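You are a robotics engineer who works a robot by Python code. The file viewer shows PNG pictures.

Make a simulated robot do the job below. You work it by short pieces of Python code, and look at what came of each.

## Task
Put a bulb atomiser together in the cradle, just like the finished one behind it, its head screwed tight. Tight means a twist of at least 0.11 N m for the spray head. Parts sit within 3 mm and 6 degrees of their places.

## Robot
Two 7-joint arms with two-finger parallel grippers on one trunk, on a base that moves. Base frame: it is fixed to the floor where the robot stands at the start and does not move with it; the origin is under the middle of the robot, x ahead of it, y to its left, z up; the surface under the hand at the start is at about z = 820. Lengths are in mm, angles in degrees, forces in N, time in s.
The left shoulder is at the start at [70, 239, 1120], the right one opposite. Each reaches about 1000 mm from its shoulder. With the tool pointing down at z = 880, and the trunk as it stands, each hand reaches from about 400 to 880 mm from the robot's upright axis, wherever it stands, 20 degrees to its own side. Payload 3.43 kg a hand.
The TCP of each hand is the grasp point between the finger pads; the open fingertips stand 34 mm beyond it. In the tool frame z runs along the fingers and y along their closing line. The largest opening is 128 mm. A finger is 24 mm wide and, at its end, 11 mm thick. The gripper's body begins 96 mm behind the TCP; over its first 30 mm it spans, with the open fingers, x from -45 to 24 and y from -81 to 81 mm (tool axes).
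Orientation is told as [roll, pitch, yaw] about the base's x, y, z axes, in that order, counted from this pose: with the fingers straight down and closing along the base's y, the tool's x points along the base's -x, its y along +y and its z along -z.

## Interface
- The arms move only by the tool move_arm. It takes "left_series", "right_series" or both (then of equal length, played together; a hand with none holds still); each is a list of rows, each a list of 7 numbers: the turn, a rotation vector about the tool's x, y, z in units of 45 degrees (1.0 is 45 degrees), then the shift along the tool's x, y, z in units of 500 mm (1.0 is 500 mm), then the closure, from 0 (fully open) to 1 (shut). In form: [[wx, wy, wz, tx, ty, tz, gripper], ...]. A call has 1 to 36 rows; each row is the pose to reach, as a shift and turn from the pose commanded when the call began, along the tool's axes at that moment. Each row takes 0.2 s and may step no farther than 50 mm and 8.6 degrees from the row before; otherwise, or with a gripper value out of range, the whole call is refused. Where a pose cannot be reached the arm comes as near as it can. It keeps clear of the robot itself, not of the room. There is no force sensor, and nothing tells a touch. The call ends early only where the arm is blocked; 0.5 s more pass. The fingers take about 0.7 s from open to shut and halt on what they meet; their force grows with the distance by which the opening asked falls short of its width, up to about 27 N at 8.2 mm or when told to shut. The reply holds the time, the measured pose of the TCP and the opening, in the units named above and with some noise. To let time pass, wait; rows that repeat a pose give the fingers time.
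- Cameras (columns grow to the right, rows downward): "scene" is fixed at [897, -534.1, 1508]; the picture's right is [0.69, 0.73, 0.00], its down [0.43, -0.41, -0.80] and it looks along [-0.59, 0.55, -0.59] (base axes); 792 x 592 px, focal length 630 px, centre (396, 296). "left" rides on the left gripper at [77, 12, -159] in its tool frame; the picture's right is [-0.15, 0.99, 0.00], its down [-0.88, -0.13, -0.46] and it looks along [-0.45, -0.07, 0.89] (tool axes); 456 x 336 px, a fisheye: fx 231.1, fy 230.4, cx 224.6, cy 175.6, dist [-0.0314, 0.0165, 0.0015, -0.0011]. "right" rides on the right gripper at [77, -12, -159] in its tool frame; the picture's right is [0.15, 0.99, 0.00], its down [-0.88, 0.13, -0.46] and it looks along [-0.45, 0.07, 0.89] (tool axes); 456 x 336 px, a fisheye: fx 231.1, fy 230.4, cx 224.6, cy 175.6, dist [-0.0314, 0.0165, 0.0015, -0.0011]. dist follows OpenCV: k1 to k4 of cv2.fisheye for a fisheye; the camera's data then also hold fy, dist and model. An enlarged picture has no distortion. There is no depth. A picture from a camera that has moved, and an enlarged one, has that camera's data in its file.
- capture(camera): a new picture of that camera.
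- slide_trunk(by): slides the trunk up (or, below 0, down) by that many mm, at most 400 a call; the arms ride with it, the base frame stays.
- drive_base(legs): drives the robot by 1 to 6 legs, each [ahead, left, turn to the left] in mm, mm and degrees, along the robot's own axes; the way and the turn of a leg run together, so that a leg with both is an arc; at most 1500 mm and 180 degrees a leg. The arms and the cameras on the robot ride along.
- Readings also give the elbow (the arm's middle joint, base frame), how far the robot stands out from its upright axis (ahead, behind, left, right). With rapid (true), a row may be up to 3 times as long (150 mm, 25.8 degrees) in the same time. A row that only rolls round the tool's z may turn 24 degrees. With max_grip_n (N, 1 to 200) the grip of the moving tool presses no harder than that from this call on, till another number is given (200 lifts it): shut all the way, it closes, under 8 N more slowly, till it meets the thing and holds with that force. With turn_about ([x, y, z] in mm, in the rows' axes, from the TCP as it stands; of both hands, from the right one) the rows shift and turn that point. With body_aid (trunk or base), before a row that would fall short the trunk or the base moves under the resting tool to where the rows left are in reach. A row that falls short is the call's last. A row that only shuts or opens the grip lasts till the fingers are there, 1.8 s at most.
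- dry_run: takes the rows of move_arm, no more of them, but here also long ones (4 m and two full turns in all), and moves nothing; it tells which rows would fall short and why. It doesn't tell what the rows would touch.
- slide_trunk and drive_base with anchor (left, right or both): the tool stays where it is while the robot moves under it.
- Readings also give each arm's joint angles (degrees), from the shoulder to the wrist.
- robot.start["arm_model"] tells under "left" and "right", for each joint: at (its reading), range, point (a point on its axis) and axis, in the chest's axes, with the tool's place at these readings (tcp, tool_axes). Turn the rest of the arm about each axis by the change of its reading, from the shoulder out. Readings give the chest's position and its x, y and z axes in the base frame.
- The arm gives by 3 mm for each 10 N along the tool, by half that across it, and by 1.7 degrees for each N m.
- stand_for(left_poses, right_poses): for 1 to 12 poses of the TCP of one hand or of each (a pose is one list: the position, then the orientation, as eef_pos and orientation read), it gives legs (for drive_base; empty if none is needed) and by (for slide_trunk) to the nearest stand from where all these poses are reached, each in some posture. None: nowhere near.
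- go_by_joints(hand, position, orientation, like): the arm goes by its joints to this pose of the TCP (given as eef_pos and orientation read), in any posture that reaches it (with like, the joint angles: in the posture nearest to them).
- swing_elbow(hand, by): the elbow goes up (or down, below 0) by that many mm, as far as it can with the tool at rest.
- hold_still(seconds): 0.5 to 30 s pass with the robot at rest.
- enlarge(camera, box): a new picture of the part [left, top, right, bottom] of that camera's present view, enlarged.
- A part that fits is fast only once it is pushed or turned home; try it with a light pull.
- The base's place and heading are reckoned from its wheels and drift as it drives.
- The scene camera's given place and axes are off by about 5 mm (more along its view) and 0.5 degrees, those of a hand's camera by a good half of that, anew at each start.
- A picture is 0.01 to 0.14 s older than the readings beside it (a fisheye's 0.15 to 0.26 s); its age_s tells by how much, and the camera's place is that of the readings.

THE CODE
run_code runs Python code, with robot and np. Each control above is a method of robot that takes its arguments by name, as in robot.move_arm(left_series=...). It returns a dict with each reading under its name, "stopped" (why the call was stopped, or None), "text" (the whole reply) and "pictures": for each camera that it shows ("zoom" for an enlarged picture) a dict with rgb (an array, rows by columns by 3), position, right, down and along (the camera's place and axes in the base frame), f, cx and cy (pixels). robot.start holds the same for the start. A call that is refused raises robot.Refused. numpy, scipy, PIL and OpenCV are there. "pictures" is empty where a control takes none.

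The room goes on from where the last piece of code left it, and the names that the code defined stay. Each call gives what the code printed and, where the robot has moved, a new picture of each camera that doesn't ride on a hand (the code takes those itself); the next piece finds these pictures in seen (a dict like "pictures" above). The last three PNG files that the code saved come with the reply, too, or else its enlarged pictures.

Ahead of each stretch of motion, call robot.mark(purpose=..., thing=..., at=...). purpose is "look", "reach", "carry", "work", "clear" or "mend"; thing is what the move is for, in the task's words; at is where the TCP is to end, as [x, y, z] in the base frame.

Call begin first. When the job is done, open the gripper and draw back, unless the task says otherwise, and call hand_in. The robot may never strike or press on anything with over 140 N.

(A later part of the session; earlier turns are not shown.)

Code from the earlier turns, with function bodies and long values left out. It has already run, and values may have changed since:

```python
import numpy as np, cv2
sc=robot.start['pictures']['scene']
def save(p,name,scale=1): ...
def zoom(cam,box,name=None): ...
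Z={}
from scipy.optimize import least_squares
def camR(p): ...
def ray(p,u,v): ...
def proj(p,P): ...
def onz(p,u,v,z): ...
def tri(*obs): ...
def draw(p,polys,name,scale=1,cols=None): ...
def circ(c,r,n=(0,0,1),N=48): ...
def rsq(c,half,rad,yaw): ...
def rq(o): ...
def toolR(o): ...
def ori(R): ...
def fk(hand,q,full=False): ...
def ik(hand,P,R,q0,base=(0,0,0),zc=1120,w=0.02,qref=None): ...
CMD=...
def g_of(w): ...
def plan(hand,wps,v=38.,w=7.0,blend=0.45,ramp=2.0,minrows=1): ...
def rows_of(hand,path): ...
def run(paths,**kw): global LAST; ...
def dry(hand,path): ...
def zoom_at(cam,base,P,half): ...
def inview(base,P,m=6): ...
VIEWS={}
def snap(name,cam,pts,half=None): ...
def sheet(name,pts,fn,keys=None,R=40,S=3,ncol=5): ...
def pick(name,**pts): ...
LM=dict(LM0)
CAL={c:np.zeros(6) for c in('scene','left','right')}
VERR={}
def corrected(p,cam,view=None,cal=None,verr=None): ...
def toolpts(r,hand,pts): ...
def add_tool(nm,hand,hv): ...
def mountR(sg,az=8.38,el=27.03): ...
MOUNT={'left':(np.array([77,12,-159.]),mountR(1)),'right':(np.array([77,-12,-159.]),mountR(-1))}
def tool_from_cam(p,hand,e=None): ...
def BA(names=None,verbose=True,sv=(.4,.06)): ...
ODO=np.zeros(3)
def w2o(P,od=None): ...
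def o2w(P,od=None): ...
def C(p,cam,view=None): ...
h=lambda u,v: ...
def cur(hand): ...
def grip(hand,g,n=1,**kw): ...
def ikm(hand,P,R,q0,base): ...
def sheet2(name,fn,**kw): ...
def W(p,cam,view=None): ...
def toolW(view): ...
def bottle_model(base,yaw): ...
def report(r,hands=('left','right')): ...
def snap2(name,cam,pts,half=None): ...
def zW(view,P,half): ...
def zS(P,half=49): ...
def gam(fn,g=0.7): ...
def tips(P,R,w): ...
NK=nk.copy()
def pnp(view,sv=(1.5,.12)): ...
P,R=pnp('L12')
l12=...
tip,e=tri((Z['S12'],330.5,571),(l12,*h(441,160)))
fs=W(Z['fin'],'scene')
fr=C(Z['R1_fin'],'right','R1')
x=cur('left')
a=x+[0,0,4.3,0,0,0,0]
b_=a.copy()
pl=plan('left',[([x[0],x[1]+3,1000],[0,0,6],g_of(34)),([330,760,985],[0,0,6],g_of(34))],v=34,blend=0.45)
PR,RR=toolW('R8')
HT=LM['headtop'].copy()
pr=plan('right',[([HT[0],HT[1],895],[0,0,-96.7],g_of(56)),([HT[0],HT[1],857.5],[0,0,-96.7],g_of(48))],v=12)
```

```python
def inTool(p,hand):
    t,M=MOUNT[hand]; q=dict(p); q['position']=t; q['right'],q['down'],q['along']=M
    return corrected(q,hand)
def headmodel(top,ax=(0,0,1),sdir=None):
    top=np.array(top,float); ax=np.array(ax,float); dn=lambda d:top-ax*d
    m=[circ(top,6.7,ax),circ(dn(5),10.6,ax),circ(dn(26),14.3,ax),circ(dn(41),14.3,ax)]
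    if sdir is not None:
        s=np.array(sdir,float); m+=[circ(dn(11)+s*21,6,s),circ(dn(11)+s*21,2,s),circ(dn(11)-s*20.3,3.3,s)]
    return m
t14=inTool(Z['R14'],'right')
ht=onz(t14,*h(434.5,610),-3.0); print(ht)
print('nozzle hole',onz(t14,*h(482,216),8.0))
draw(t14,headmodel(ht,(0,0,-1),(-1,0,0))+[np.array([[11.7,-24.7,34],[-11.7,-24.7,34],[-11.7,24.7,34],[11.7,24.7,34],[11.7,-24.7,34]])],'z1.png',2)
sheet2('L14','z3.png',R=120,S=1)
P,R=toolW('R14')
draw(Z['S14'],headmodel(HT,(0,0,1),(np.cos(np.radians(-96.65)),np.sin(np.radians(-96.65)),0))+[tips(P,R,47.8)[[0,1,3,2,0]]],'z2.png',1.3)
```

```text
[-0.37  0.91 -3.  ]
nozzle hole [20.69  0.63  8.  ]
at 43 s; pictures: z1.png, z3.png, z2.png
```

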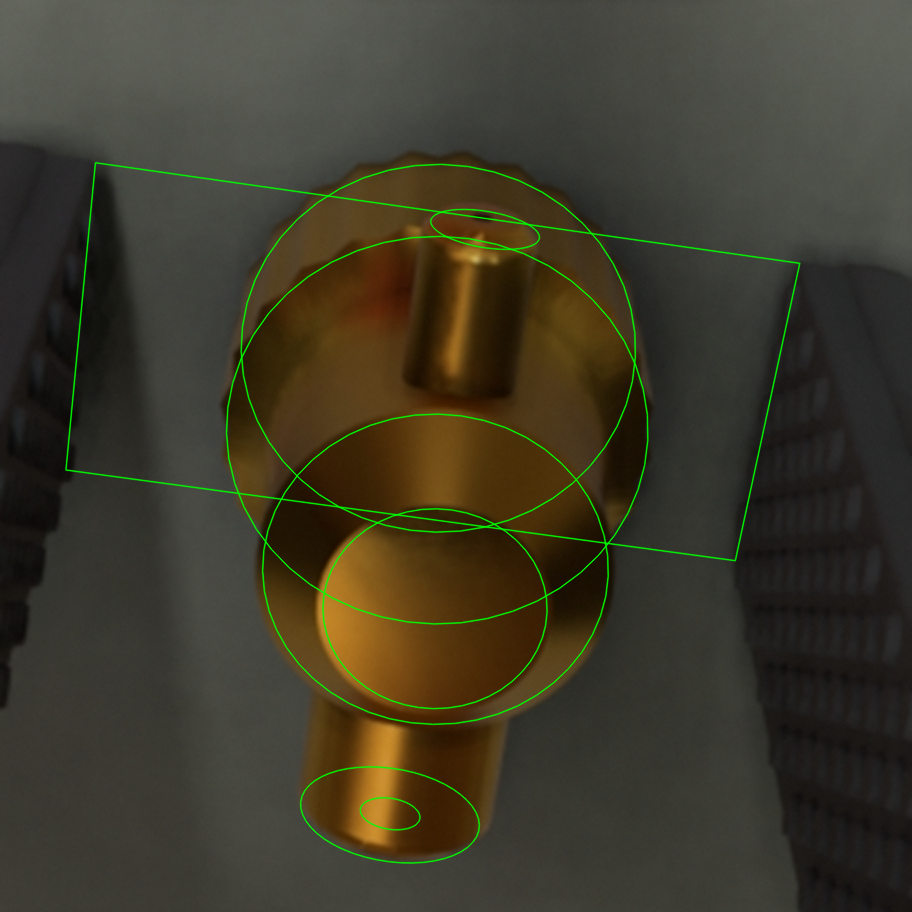

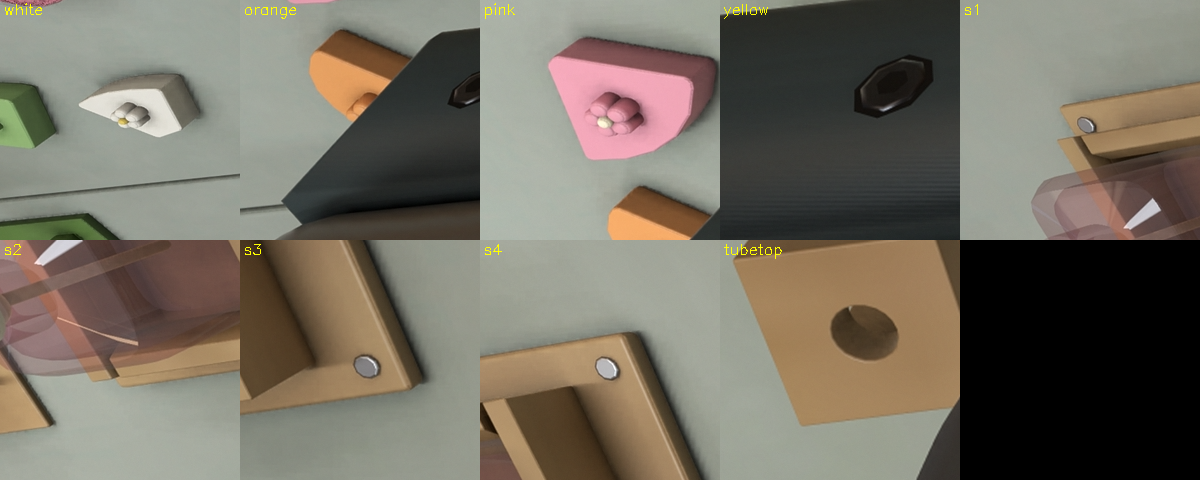

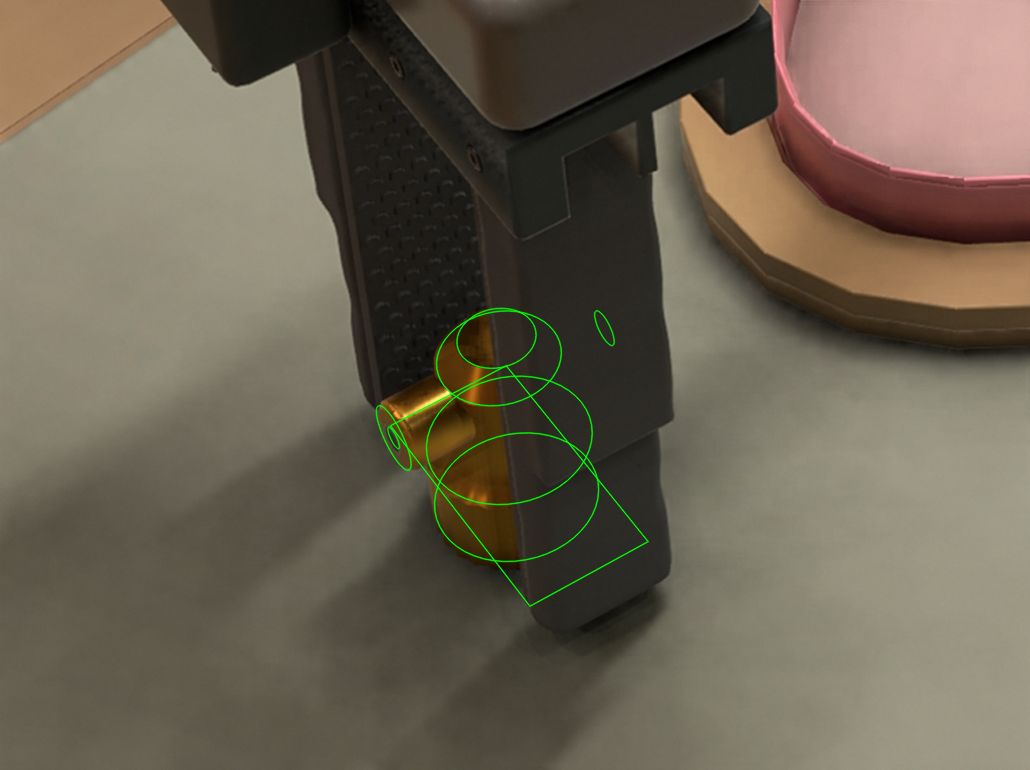

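```python
pick('L14',white=(123,122),pink=(605,122),s1=(1087,125),s3=(367,366),s4=(607,368))
pnp('L14')
x=cur('right'); x[:3]+=CMD['right'][1].apply([-0.3,0.8,0]); x[6]=g_of(40); x2=x.copy(); x2[6]=1
r=run({'right':np.array([x,x2])},max_grip_n=14)
snap2('R15','right',{})
Z['R15']=zW('R15',HT+[0,0,-20],36); t15=inTool(Z['R15'],'right')
draw(t15,headmodel([0,0,-3],(0,0,-1),(-1,0,0)),'z1.png',2)
x=cur('right')
pr=plan('right',[([x[0],x[1],985],[0,0,-92],1),([325,440,1000],[0,0,80],1),([NK[0],NK[1],968],[0,0,88],1)],v=38,w=7.6,blend=0.45,ramp=2.5)
print(np.c_[pr[:,:3],pr[:,5]].round()); dry('right',pr)
```

```text
L14 tool [329.11 757.83 983.17] [0.05 0.04 5.91] err [-0.3  -0.93 -0.57  0.07  0.09  0.03] res 0.7065393436395482
t 43.9 stopped None
  right [ 390.13 -239.55  857.6 ] [  0.    -0.1  -96.61] w 28.4 q [101.4, 79.1, -107.2, 105.3, -89.6, 83.7, -57.6] | off [ 0.47 -0.82  0.1 ] [-0.1   0.01  0.09]
R15 cam-derived tool [ 390.32 -239.96  857.61] [ -0.05  -0.31 -96.75] off [ 0.67 -1.23  0.11]
[[ 390. -239.  865.  -96.]
 [ 390. -239.  887.  -96.]
 [ 390. -239.  924.  -94.]
 [ 389. -233.  961.  -92.]
 [ 387. -209.  983.  -85.]
 [ 384. -180.  986.  -77.]
 [ 381. -151.  987.  -70.]
 [ 379. -122.  988.  -62.]
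 [ 376.  -93.  988.  -55.]
 [ 373.  -63.  989.  -48.]
 [ 370.  -34.  990.  -40.]
 [ 367.   -5.  990.  -33.]
 [ 365.   24.  991.  -25.]
 [ 362.   54.  991.  -18.]
 [ 359.   83.  992.  -11.]
 [ 356.  112.  993.   -3.]
 [ 353.  141.  993.    4.]
 [ 351.  171.  994.   12.]
 [ 348.  200.  995.   19.]
 [ 345.  229.  995.   27.]
 [ 342.  258.  996.   34.]
 [ 340.  288.  997.   41.]
 [ 337.  317.  997.   49.]
 [ 334.  346.  998.   56.]
 [ 331.  375.  999.   64.]
 [ 328.  405.  999.   71.]
 [ 325.  436.  998.   78.]
 [ 323.  469.  983.   84.]
 [ 321.  489.  972.   87.]
 [ 321.  495.  968.   88.]]
30 rows: right hand would fall short: row 29, 30 (row 29: the arm would meet the robot's body; short by 22.0 mm and 0.0 degrees; another posture of the arm reaches the last pose; with body_aid the robot looks for a place from which the rows are in reach)
at 44 s; pictures: scene, z1.png
```

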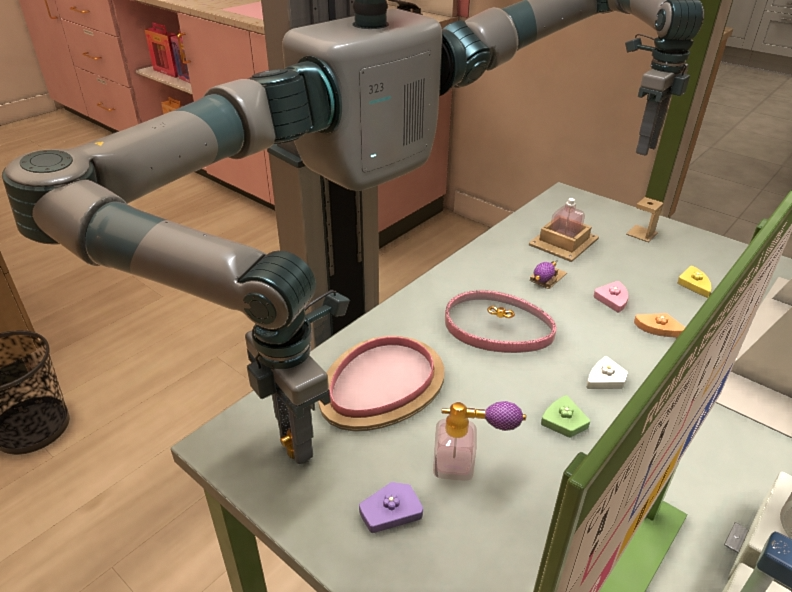

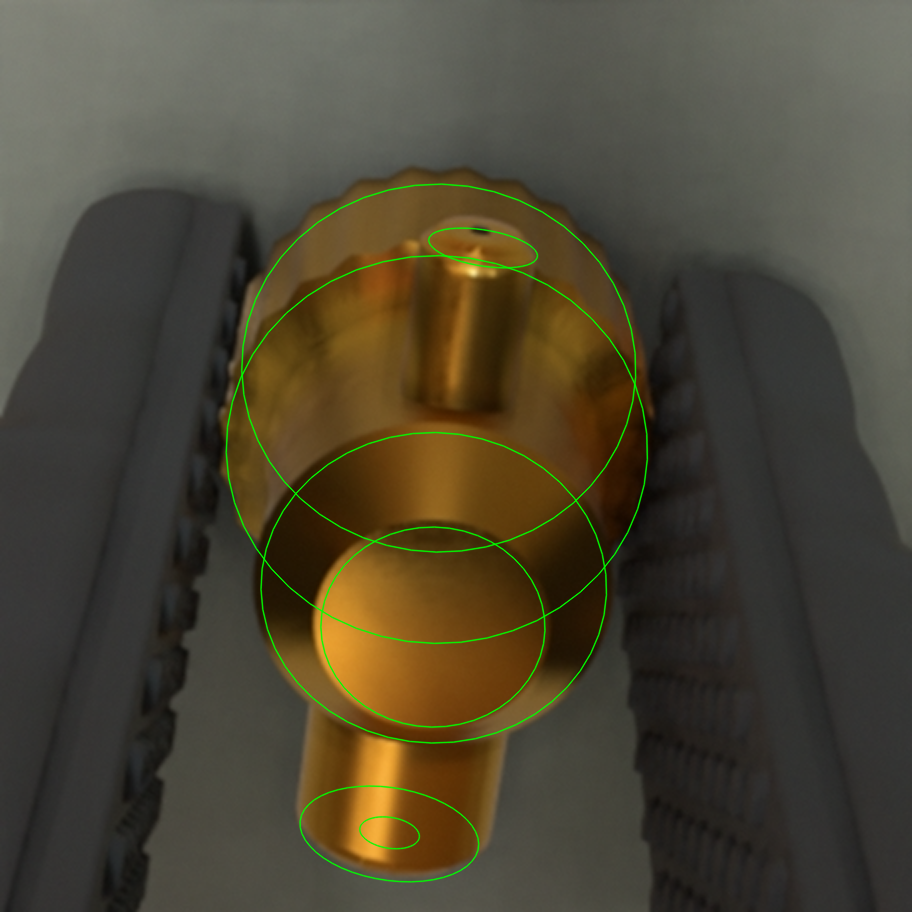

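```python
for ye in (88,75,60,30,6):
    p=plan('right',[([x[0],x[1],985],[0,0,-92],1),([325,440,1000],[0,0,ye-6],1),([NK[0],NK[1],968],[0,0,ye],1)],v=38,w=7.6,blend=0.45,ramp=2.5)
    print(ye,end=' '); dry('right',p)
```

```text
88 30 rows: right hand would fall short: row 29, 30 (row 29: the arm would meet the robot's body; short by 22.0 mm and 0.0 degrees; another posture of the arm reaches the last pose; with body_aid the robot looks for a place from which the rows are in reach)
75 28 rows: every row is in reach
60 27 rows: every row is in reach
30 25 rows: every row is in reach
6 25 rows: every row is in reach
at 44 s; pictures: scene
```

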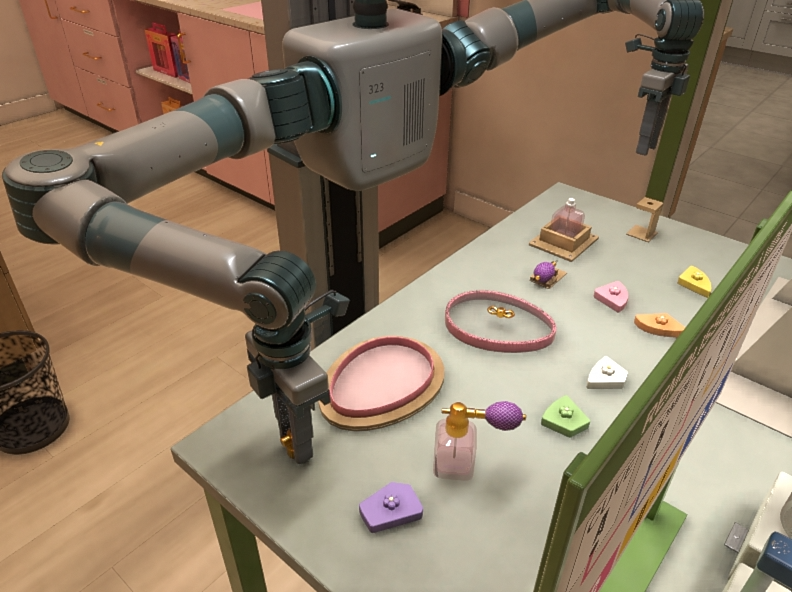

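```python
for ye in (75,66):
    p=plan('right',[([x[0],x[1],985],[0,0,-92],1),([325,440,1000],[0,0,ye-6],1),([NK[0],NK[1],968],[0,0,ye],1)],v=38,w=7.6,blend=0.45,ramp=2.5)
    q=np.r_[p[2::3],[p[-1]],[np.r_[NK[:2],938,0,0,y_,1] for y_ in np.r_[ye,np.arange(ye-30,-236,-30),-240]]]
    print(ye,q[:,5].round(),end=' '); dry('right',q)
```

```text
75 [ -94.  -77.  -54.  -31.   -8.   14.   37.   60.   74.   75.   75.   45.   15.  -15.  -45.  -75. -105. -135. -165. -195. -225. -240.] 22 rows: every row is in reach
66 [ -94.  -77.  -54.  -32.   -9.   13.   36.   58.   66.   66.   66.   36.    6.  -24.  -54.  -84. -114. -144. -174. -204. -234. -240.] 22 rows: every row is in reach
at 44 s; pictures: scene
```

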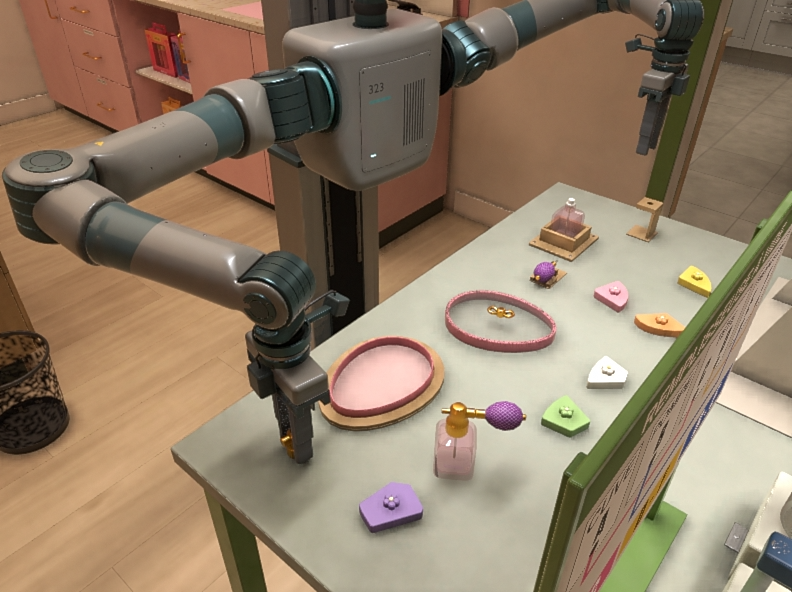

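```python
ye=70
robot.mark(purpose='carry',thing='spray head',at=w2o([NK[0],NK[1],945]).tolist())
pr=plan('right',[([x[0],x[1],985],[0,0,-92],1),([325,440,1000],[0,0,ye-6],1),([NK[0]+1.5,NK[1],970],[0,0,ye],1)],v=38,w=7.6,blend=0.45,ramp=2.5)
r=run({'right':pr})
snap2('R16','right',LM); sheet2('R16','z3.png',R=120,S=1,keys=['s1','s2','s3','s4','knob','pink','yellow','orange'],ncol=4)
Z['S16']=zS([NK[0],NK[1],925],30); save(Z['S16'],'z2.png')
Z['L16']=zW('L14',[NK[0],NK[1],925],28); save(Z['L16'],'z1.png',2)
```

```text
t 51.0 stopped None
  right [320.93 495.84 967.3 ] [-0.1   0.3  69.99] w 28.3 q [102.3, -9.1, -88.8, 95.5, -78.1, 88.4, -145.6] | off [-1.42  0.92 -2.7 ] [-0.32  0.01 -0.01]
R16 cam-derived tool [320.49 494.99 967.44] [-0.1   0.18 69.94] off [-1.86  0.07 -2.56]
at 51 s; pictures: scene, z3.png, z2.png, z1.png
```

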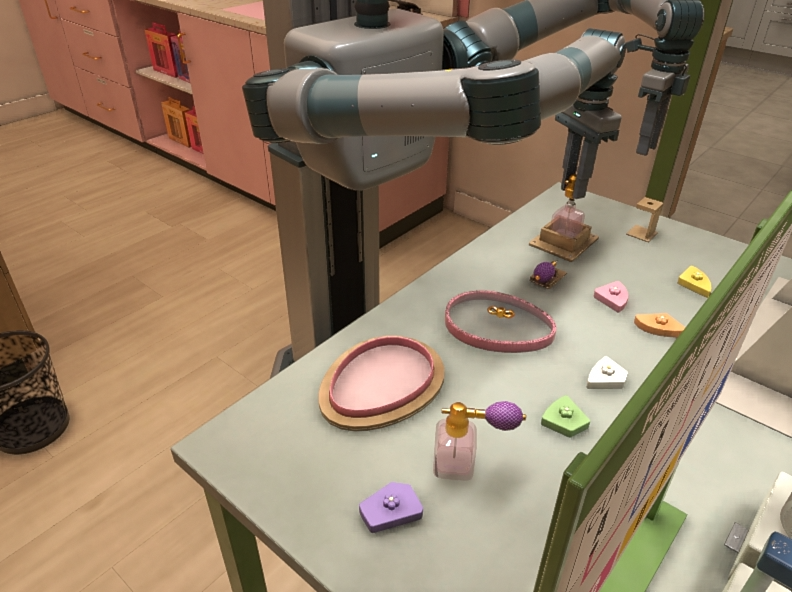

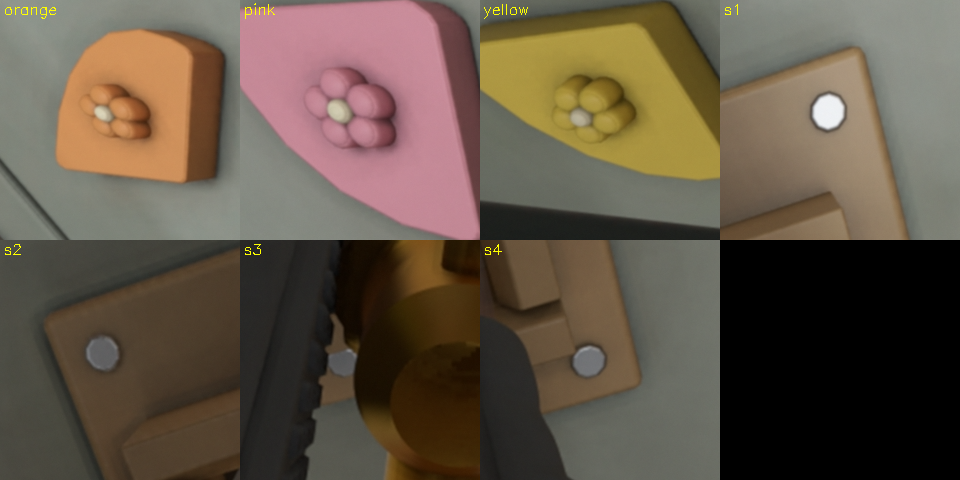

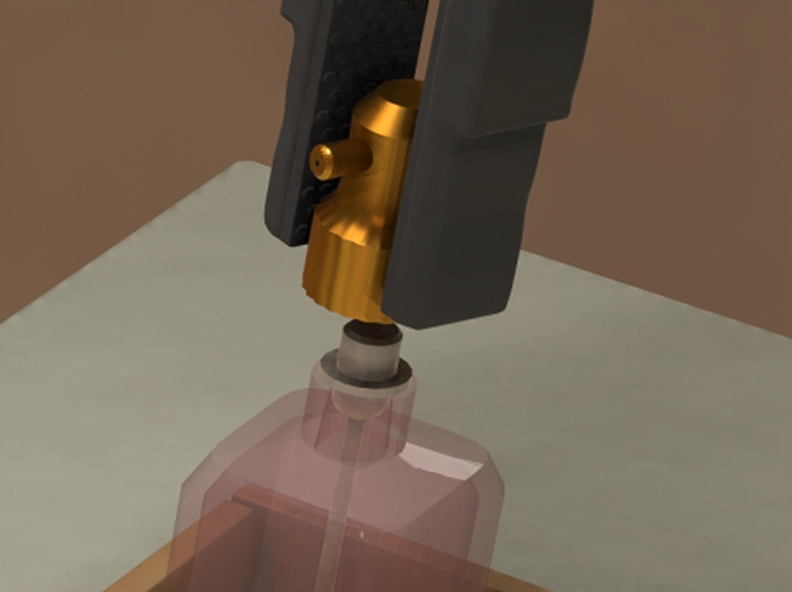

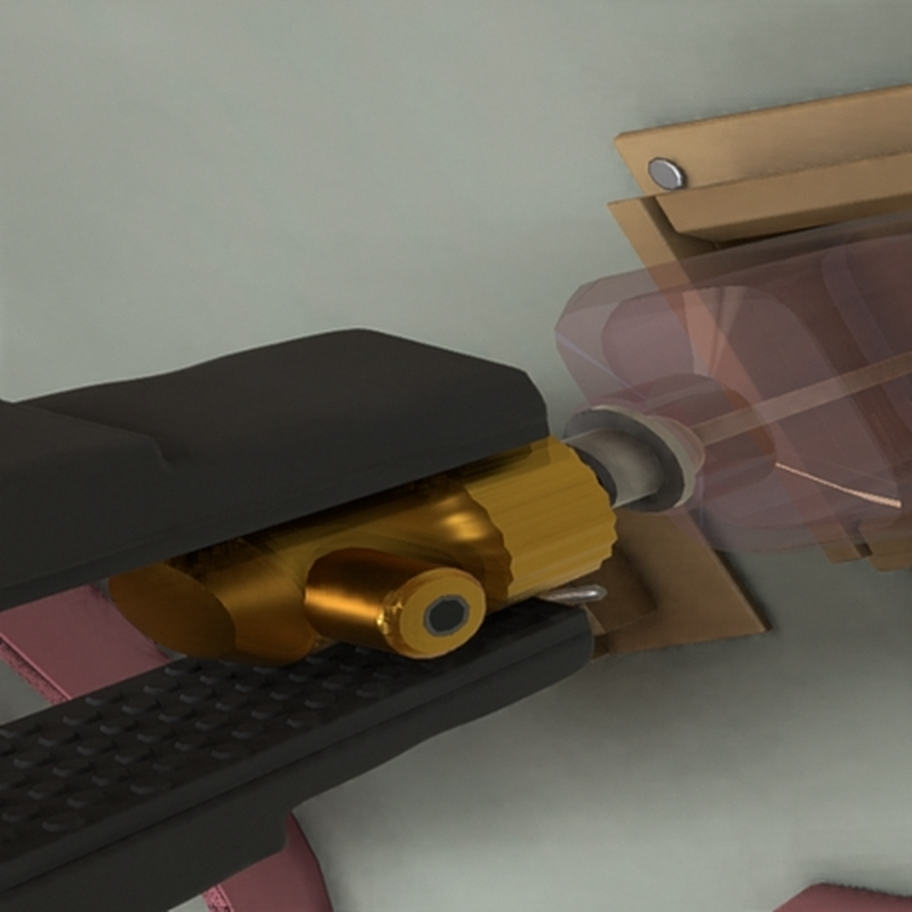

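```python
pick('R16',orange=(103,114),pink=(339,111),yellow=(581,118),s1=(828,111),s2=(102,353),s4=(588,361))
BA(sv=(.7,.08),verbose=False); print(CAL,ODO)
def reW(p,view):
    if view=='S': q=W(sc,'scene')
    else: q=W(VIEWS[view]['base'],VIEWS[view]['cam'],view)
    return dict(p,**{a:q[a] for a in('position','right','down','along')})
s16,l16=reW(Z['S16'],'S'),reW(Z['L16'],'L14')
P,R=toolW('R16'); print(P,ori(R))
top,e=tri((s16,403,95),(l16,*h(171,607))); print('head top',top,e)
kn,e=tri((s16,373,332),(reW(Z['L14'],'L14'),*h(477,521))); print('knob',kn,e)
NK,e=tri((reW(Z['S11'],'S'),364.5,418),(reW(Z['L11'],'L11'),*h(436,329))); print(NK,e)
def toolhead(P,R,off=(0.2,0,-3)): return headmodel(P+R.apply(off),R.apply([0,0,-1]),R.apply([-1,0,0]))
mod=toolhead(P,R)+[circ(NK,10.3),circ(NK+[0,0,11.5],5)]
draw(s16,mod,'z1.png',1.3);draw(l16,mod,'z2.png',2)
```

```text
{'scene': array([-3.93,  0.7 , -1.45, -0.05, -0.33,  0.3 ]), 'left': array([ 0.75,  0.19, -2.67, -0.1 ,  0.08, -0.02]), 'right': array([ 2.5 , -0.74,  3.95,  0.07, -0.01,  0.14])} [ 0.61 -3.03 -0.11]
[319.93 495.16 967.48] [-0.13  0.18 70.  ]
head top [319.32 492.39 971.29] [0.46 0.46]
knob [320.71 494.41 919.21] [0.34 0.34]
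[320.72 494.87 908.4 ] [0.07 0.07]
at 51 s; pictures: z1.png, z2.png
```

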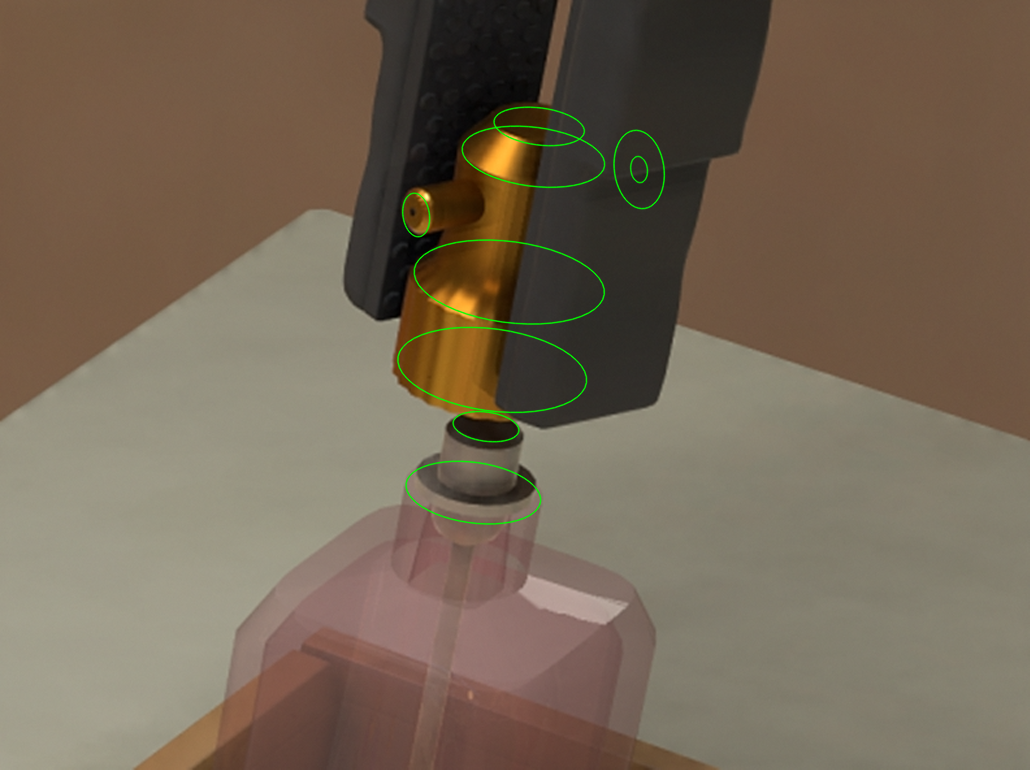

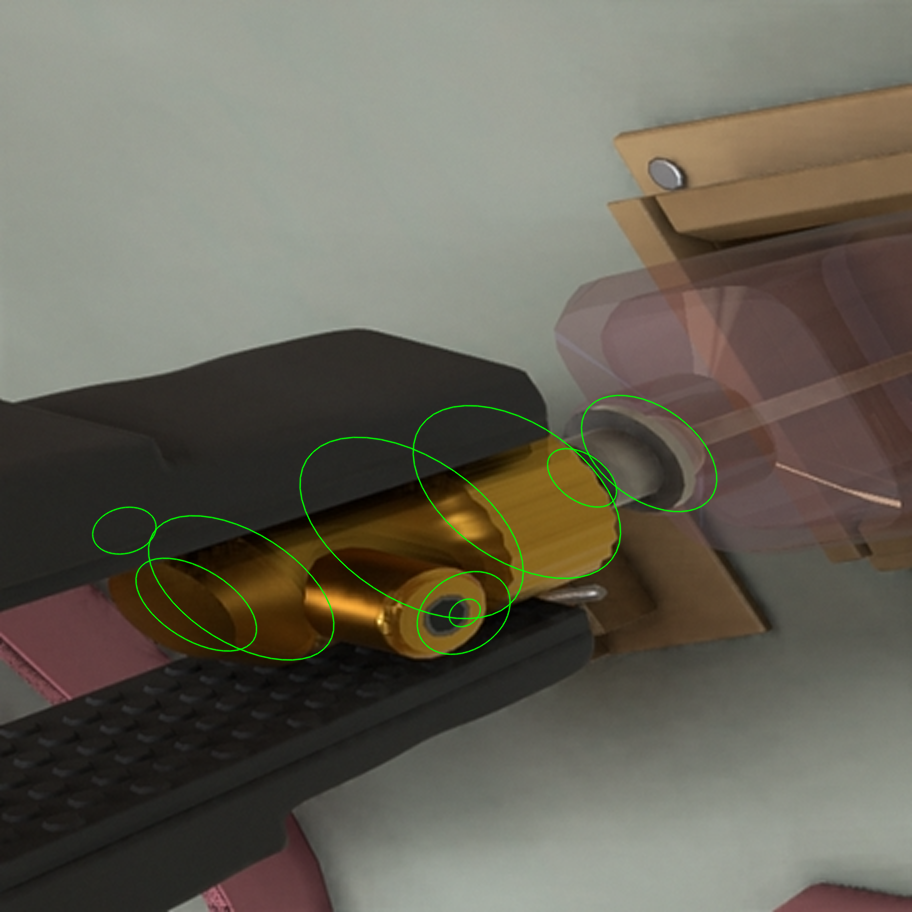

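```python
snap2('L16','left',LM); sheet2('L16','z3.png',R=120,S=1,keys=['s1','s3','s4','pink','white','tubetop'],ncol=3)
Z['R16']=zW('R16',P+[0,0,-17],36); t16=inTool(Z['R16'],'right')
draw(t16,headmodel([0,0,-3],(0,0,-1),(-1,0,0)),'z1.png',2); gam('z1.png')
```

```text
L16 cam-derived tool [328.15 759.05 983.19] [-0.05 -0.06  5.9 ] off [-1.85 -0.95 -1.81]
at 51 s; pictures: z3.png, z1.png
```

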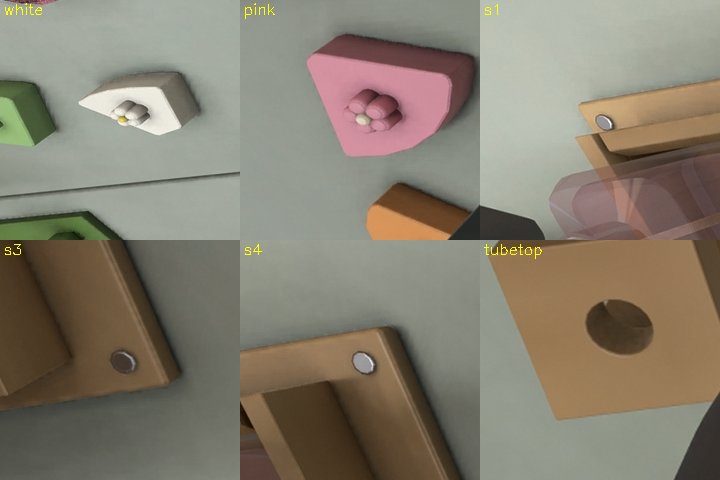

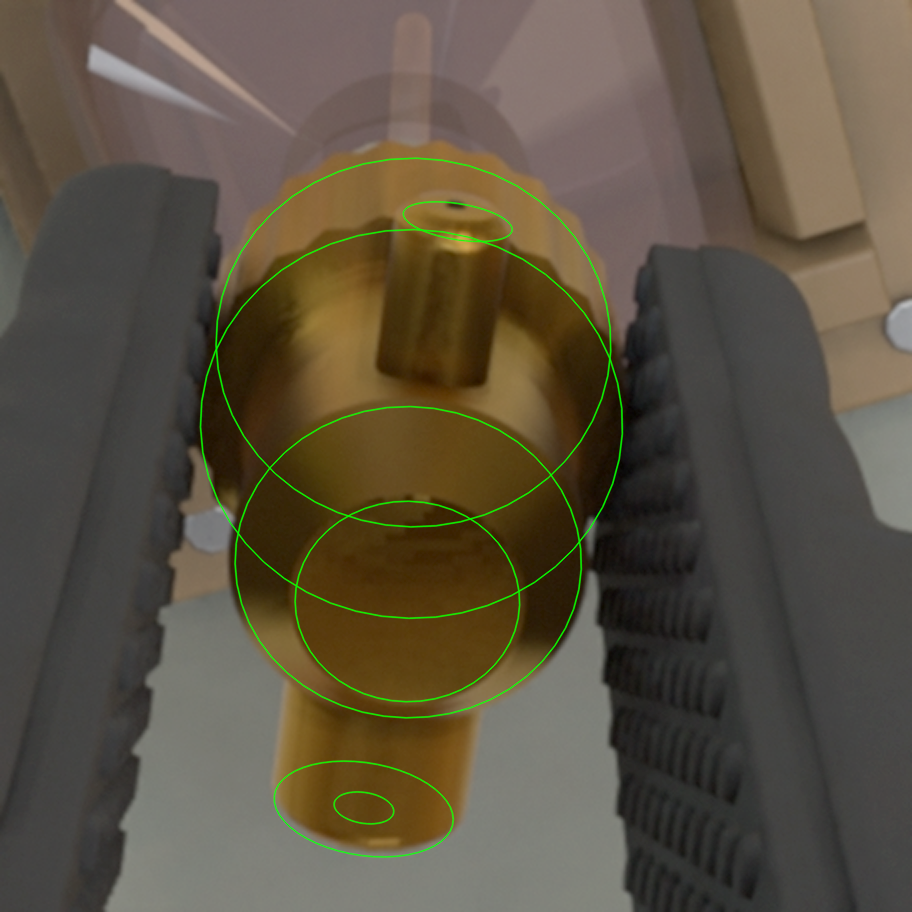

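```python
pick('L16',white=(122,120),pink=(363,120),s1=(604,122),s3=(123,362),s4=(364,363))
pnp('L16'); l16=reW(Z['L16'],'L16'); r16=reW(Z['R16'],'R16')
top,e=tri((s16,403,95),(l16,*h(171,607)),(r16,*h(408,597))); print('head top',top,e,R.inv().apply(top-P))
nz,e=tri((s16,317.5,163),(r16,*h(456,205))); print('nozzle',nz,e,R.inv().apply(nz-P))
so=onz(l16,*h(448,615),nz[2]); print('socket',so,R.inv().apply(so-P),(so+nz)/2)
mod=toolhead(P,R,(0.5,0,-3.2))+[circ(NK,10.3),circ(NK+[0,0,11],5)]
draw(l16,mod,'z2.png',2)
```

```text
L16 tool [328.8  758.85 982.31] [ 0.01 -0.03  5.93] err [ 0.72 -0.38 -0.84  0.05  0.03  0.03] res 0.6960892298493775
head top [319.14 494.06 970.9 ] [1.11 0.42 0.75] [ 1.32  0.36 -3.42]
nozzle [312.89 474.88 960.25] [0.07 0.07] [21.45 -0.3   7.29]
socket [326.59 515.37 960.25] [-21.29   0.67   7.16] [319.74 495.12 960.25]
at 51 s; pictures: z2.png
```

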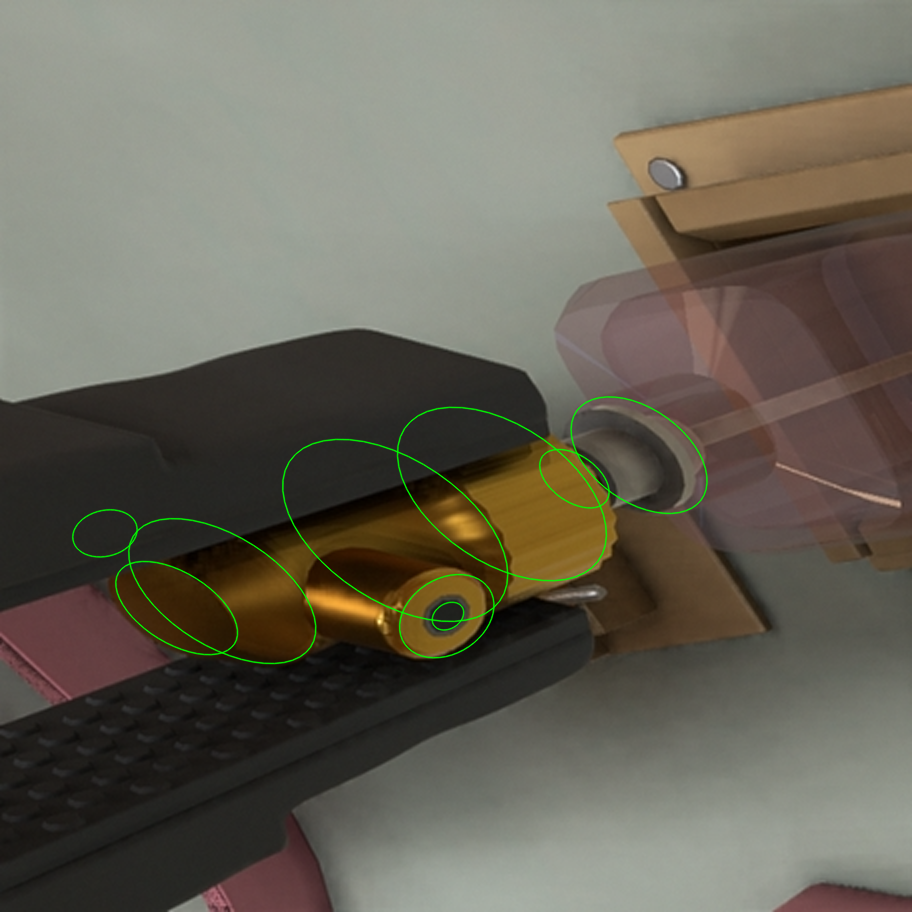

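```python
CMD['right'][0]=P.copy()
T=np.array([P[0]+1.0,P[1]-0.2,940.0])
robot.mark(purpose='carry',thing='spray head',at=w2o(T).tolist())
pr=np.array([np.r_[T[:2],z,0.1,-0.1,ye,1] for z in(965,960,954.5,949.5,945.5,942.5,940.7,940)])
r=run({'right':pr})
def look(n,keys=('s1','s2','s3','s4','pink','yellow','orange','knob')):
    snap2('R%d'%n,'right',{k:LM[k] for k in keys}); sheet2('R%d'%n,'z3.png',R=120,S=1,ncol=4)
    Z['S%d'%n]=zS([NK[0],NK[1],912],26)
    P,R=toolW('R%d'%n)
    Z['L%d'%n]=zW('L16',[NK[0],NK[1],915],28); Z['R%d'%n]=W(zoom('right',[186,130,258,202]),'right','R%d'%n)
    a=cv2.resize(np.array(Z['S%d'%n]['rgb']),(915,684),interpolation=cv2.INTER_CUBIC); b_=cv2.resize(np.array(Z['L%d'%n]['rgb']),(684,684),interpolation=cv2.INTER_CUBIC)
    save(Z['S%d'%n],'z1.png')
    save(np.hstack([cv2.resize(np.array(Z[c+'%d'%n]['rgb']),(684,684),interpolation=cv2.INTER_CUBIC) for c in 'LR']),'z2.png')
look(17)
```

```text
t 53.1 stopped None
  right [321.79 495.43 942.4 ] [ 0.    0.   70.01] w 28.8 q [100.2, -9.0, -90.5, 96.2, -80.3, 86.7, -145.3] | off [0.86 0.47 2.4 ] [-0.13 -0.06  0.01]
R17 cam-derived tool [321.52 494.36 941.42] [ 0.05 -0.08 70.16] off [ 0.59 -0.6   1.42]
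at 53 s; pictures: scene, z3.png, z1.png, z2.png
```

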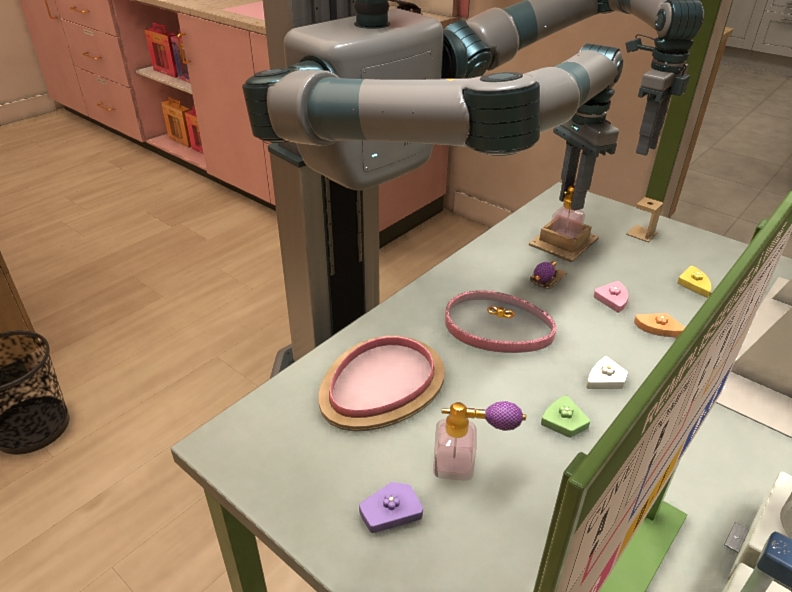

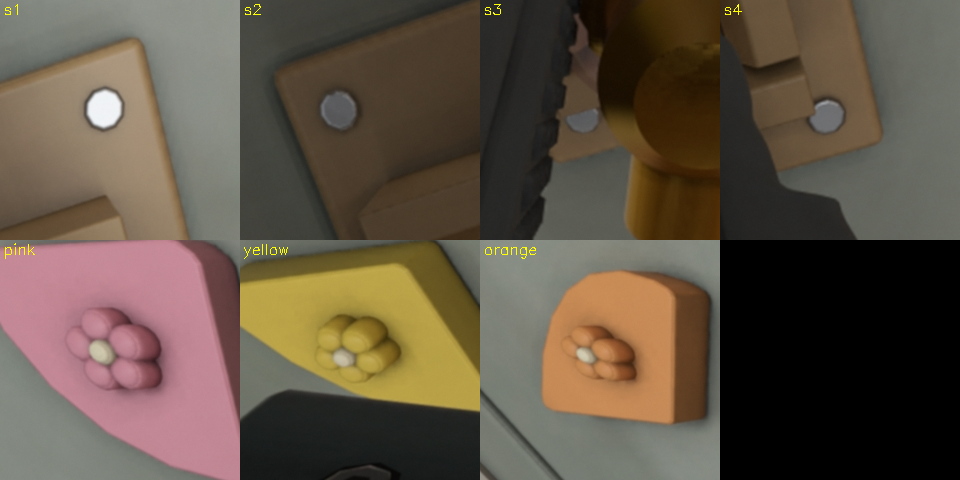

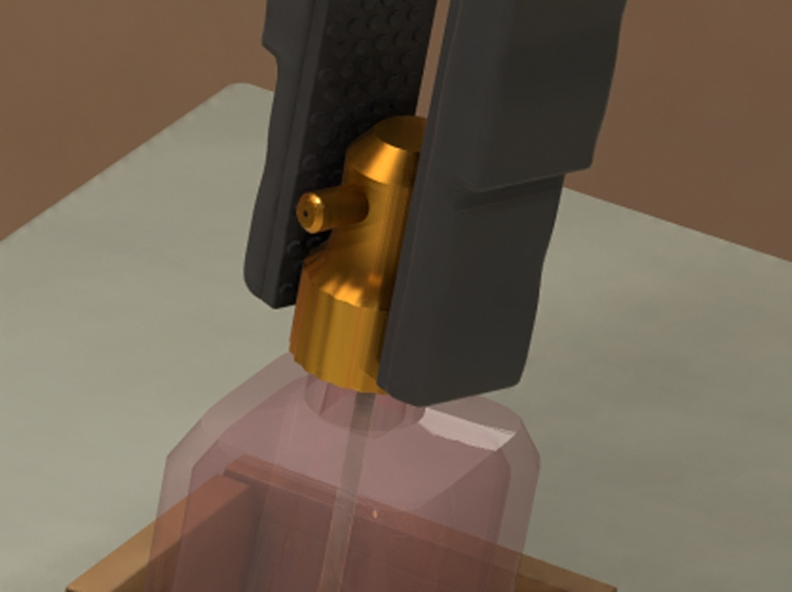

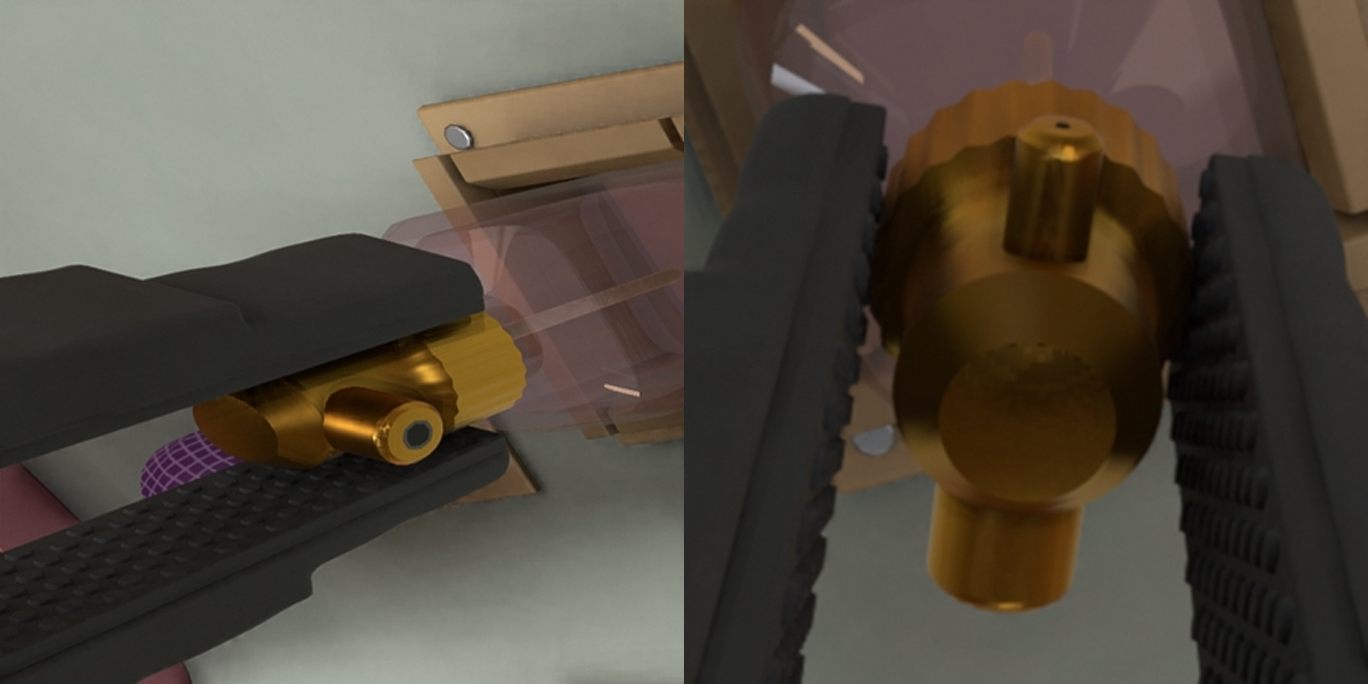

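```python
pick('R17',s1=(104,108),s2=(338,110),pink=(101,352),yellow=(344,358),orange=(586,355))
P,R=pnp('R17')
nz,e=tri((Z['S17'],305,214),(reW(Z['R17'],'R17'),(1062-684+.5)/1.5-.5,(126+.5)/1.5-.5)); print('nozzle',nz,e,R.inv().apply(nz-P),'top above neck',nz[2]+10.5-NK[2])
def twist(dyaw,dz,step=15.,**kw):
    x=cur('right'); n=int(np.ceil(abs(dyaw)/step))+1
    k=np.arange(n)+.5; vel=np.minimum(1,np.minimum(k,n-k)/1.0); u=np.cumsum(vel)/vel.sum()
    return run({'right':np.array([x+[0,0,dz*t,0,0,dyaw*t,0] for t in u])},**kw)
robot.mark(purpose='work',thing='spray head',at=w2o([NK[0],NK[1],937]).tolist())
try: r=twist(-160,-1.8,15)
except robot.Refused as ex:
    print(ex); r=twist(-160,-1.8,8.3)
look(18)
```

```text
R17 tool [320.93 494.96 943.03] [-0.01 -0.06 70.03] err [-0.92  0.75  1.65 -0.04 -0.06 -0.13] res 0.8740764968364374
nozzle [314.12 474.62 936.39] [0.14 0.14] [21.45 -0.54  6.61] top above neck 38.490415708369255
t 56.1 stopped None
  right [321.99 494.33 940.8 ] [  0.1   -0.2  -89.59] w 28.7 q [111.2, -10.2, -101.6, 96.3, -70.3, 73.4, 10.9] | off [ 1.06 -0.63  2.6 ] [-0.1  -0.    0.41]
R18 cam-derived tool [321.81 494.55 940.94] [  0.09  -0.24 -89.46] off [ 0.88 -0.41  2.74]
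at 56 s; pictures: scene, z3.png, z1.png, z2.png
```

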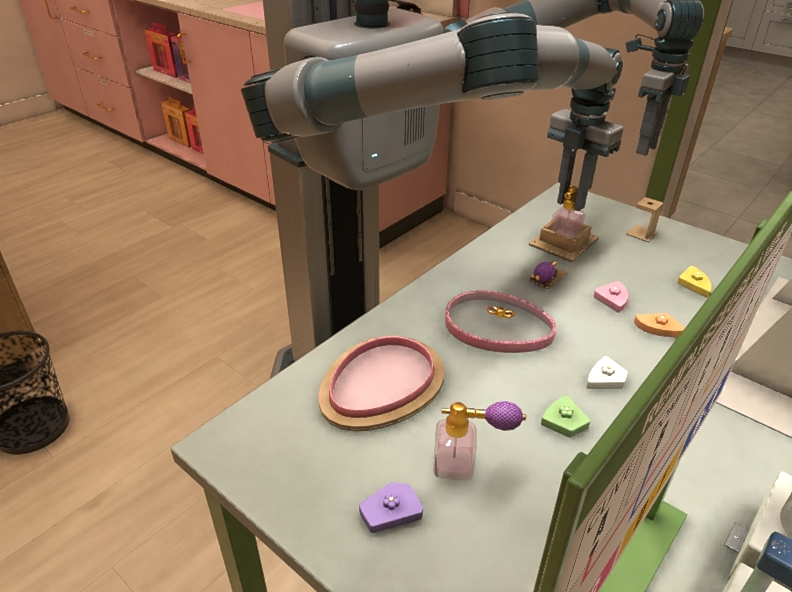

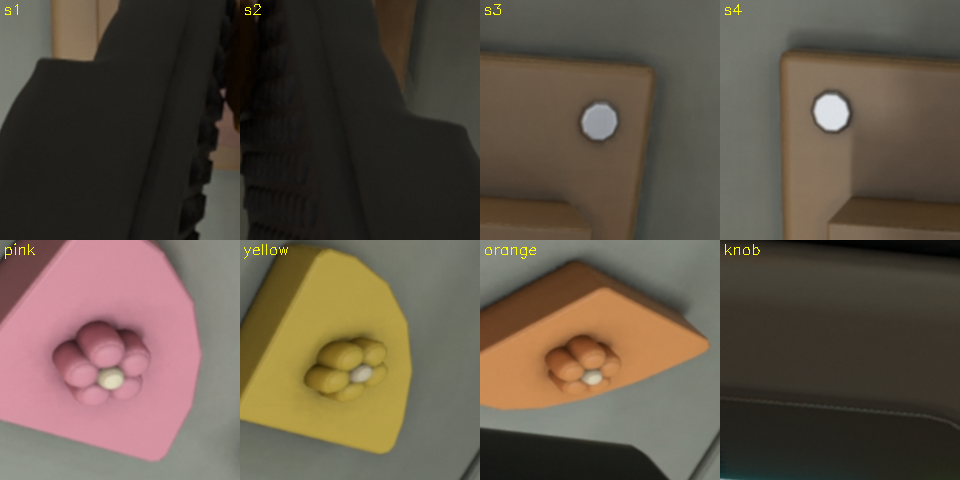

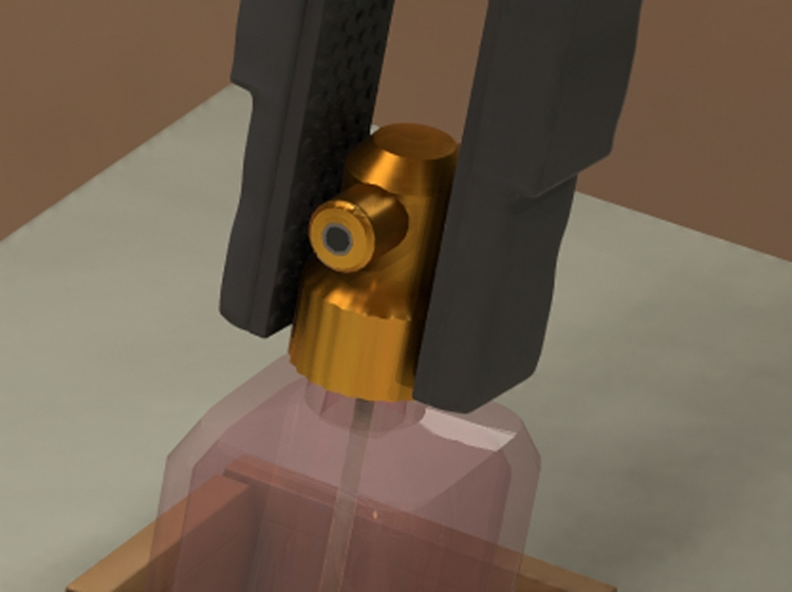

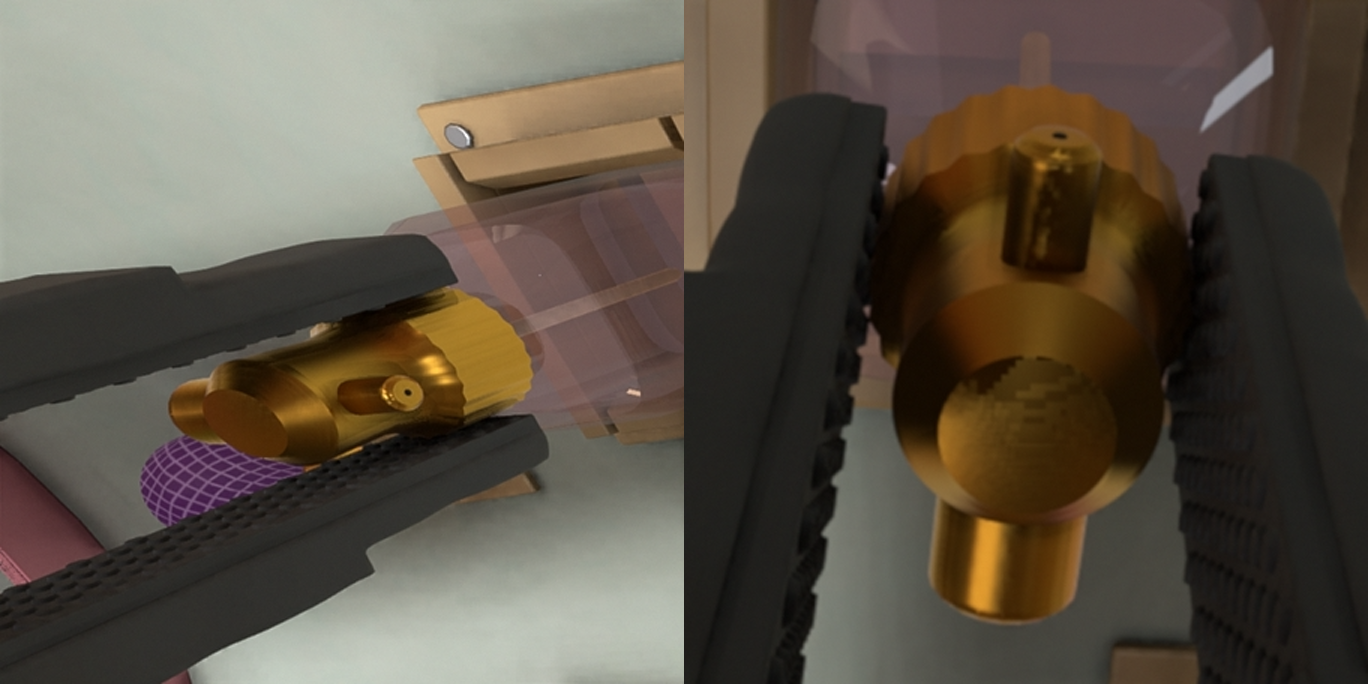

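```python
pick('R18',s3=(599,121),s4=(831,111),pink=(110,379),yellow=(361,374),orange=(593,378))
P,R=pnp('R18')
hl=lambda u,v:((u+.5)/1.5-.5,(v+.5)/1.5-.5); hr=lambda u,v:((u-684+.5)/1.5-.5,(v+.5)/1.5-.5)
top,e=tri((Z['S18'],412,142),(Z['L18'],*hl(245,423)),(reW(Z['R18'],'R18'),*hr(1027,434))); print('top',top,e,top[2]-NK[2],R.inv().apply(top-P))
x=cur('right'); dry('right',np.array([x+[0,0,-1.7*t,0,0,-156*t,0] for t in np.linspace(.1,1,10)]))
```

```text
R18 tool [321.2  494.85 940.65] [  0.04  -0.1  -88.69] err [-1.51 -0.25 -0.1   0.14  0.05  0.77] res 1.8504289661722169
top [320.91 494.7  945.82] [0.21 0.12 0.31] 37.417742124756046 [-0.15 -0.29 -5.17]
10 rows: every row is in reach
at 56 s; pictures: scene
```

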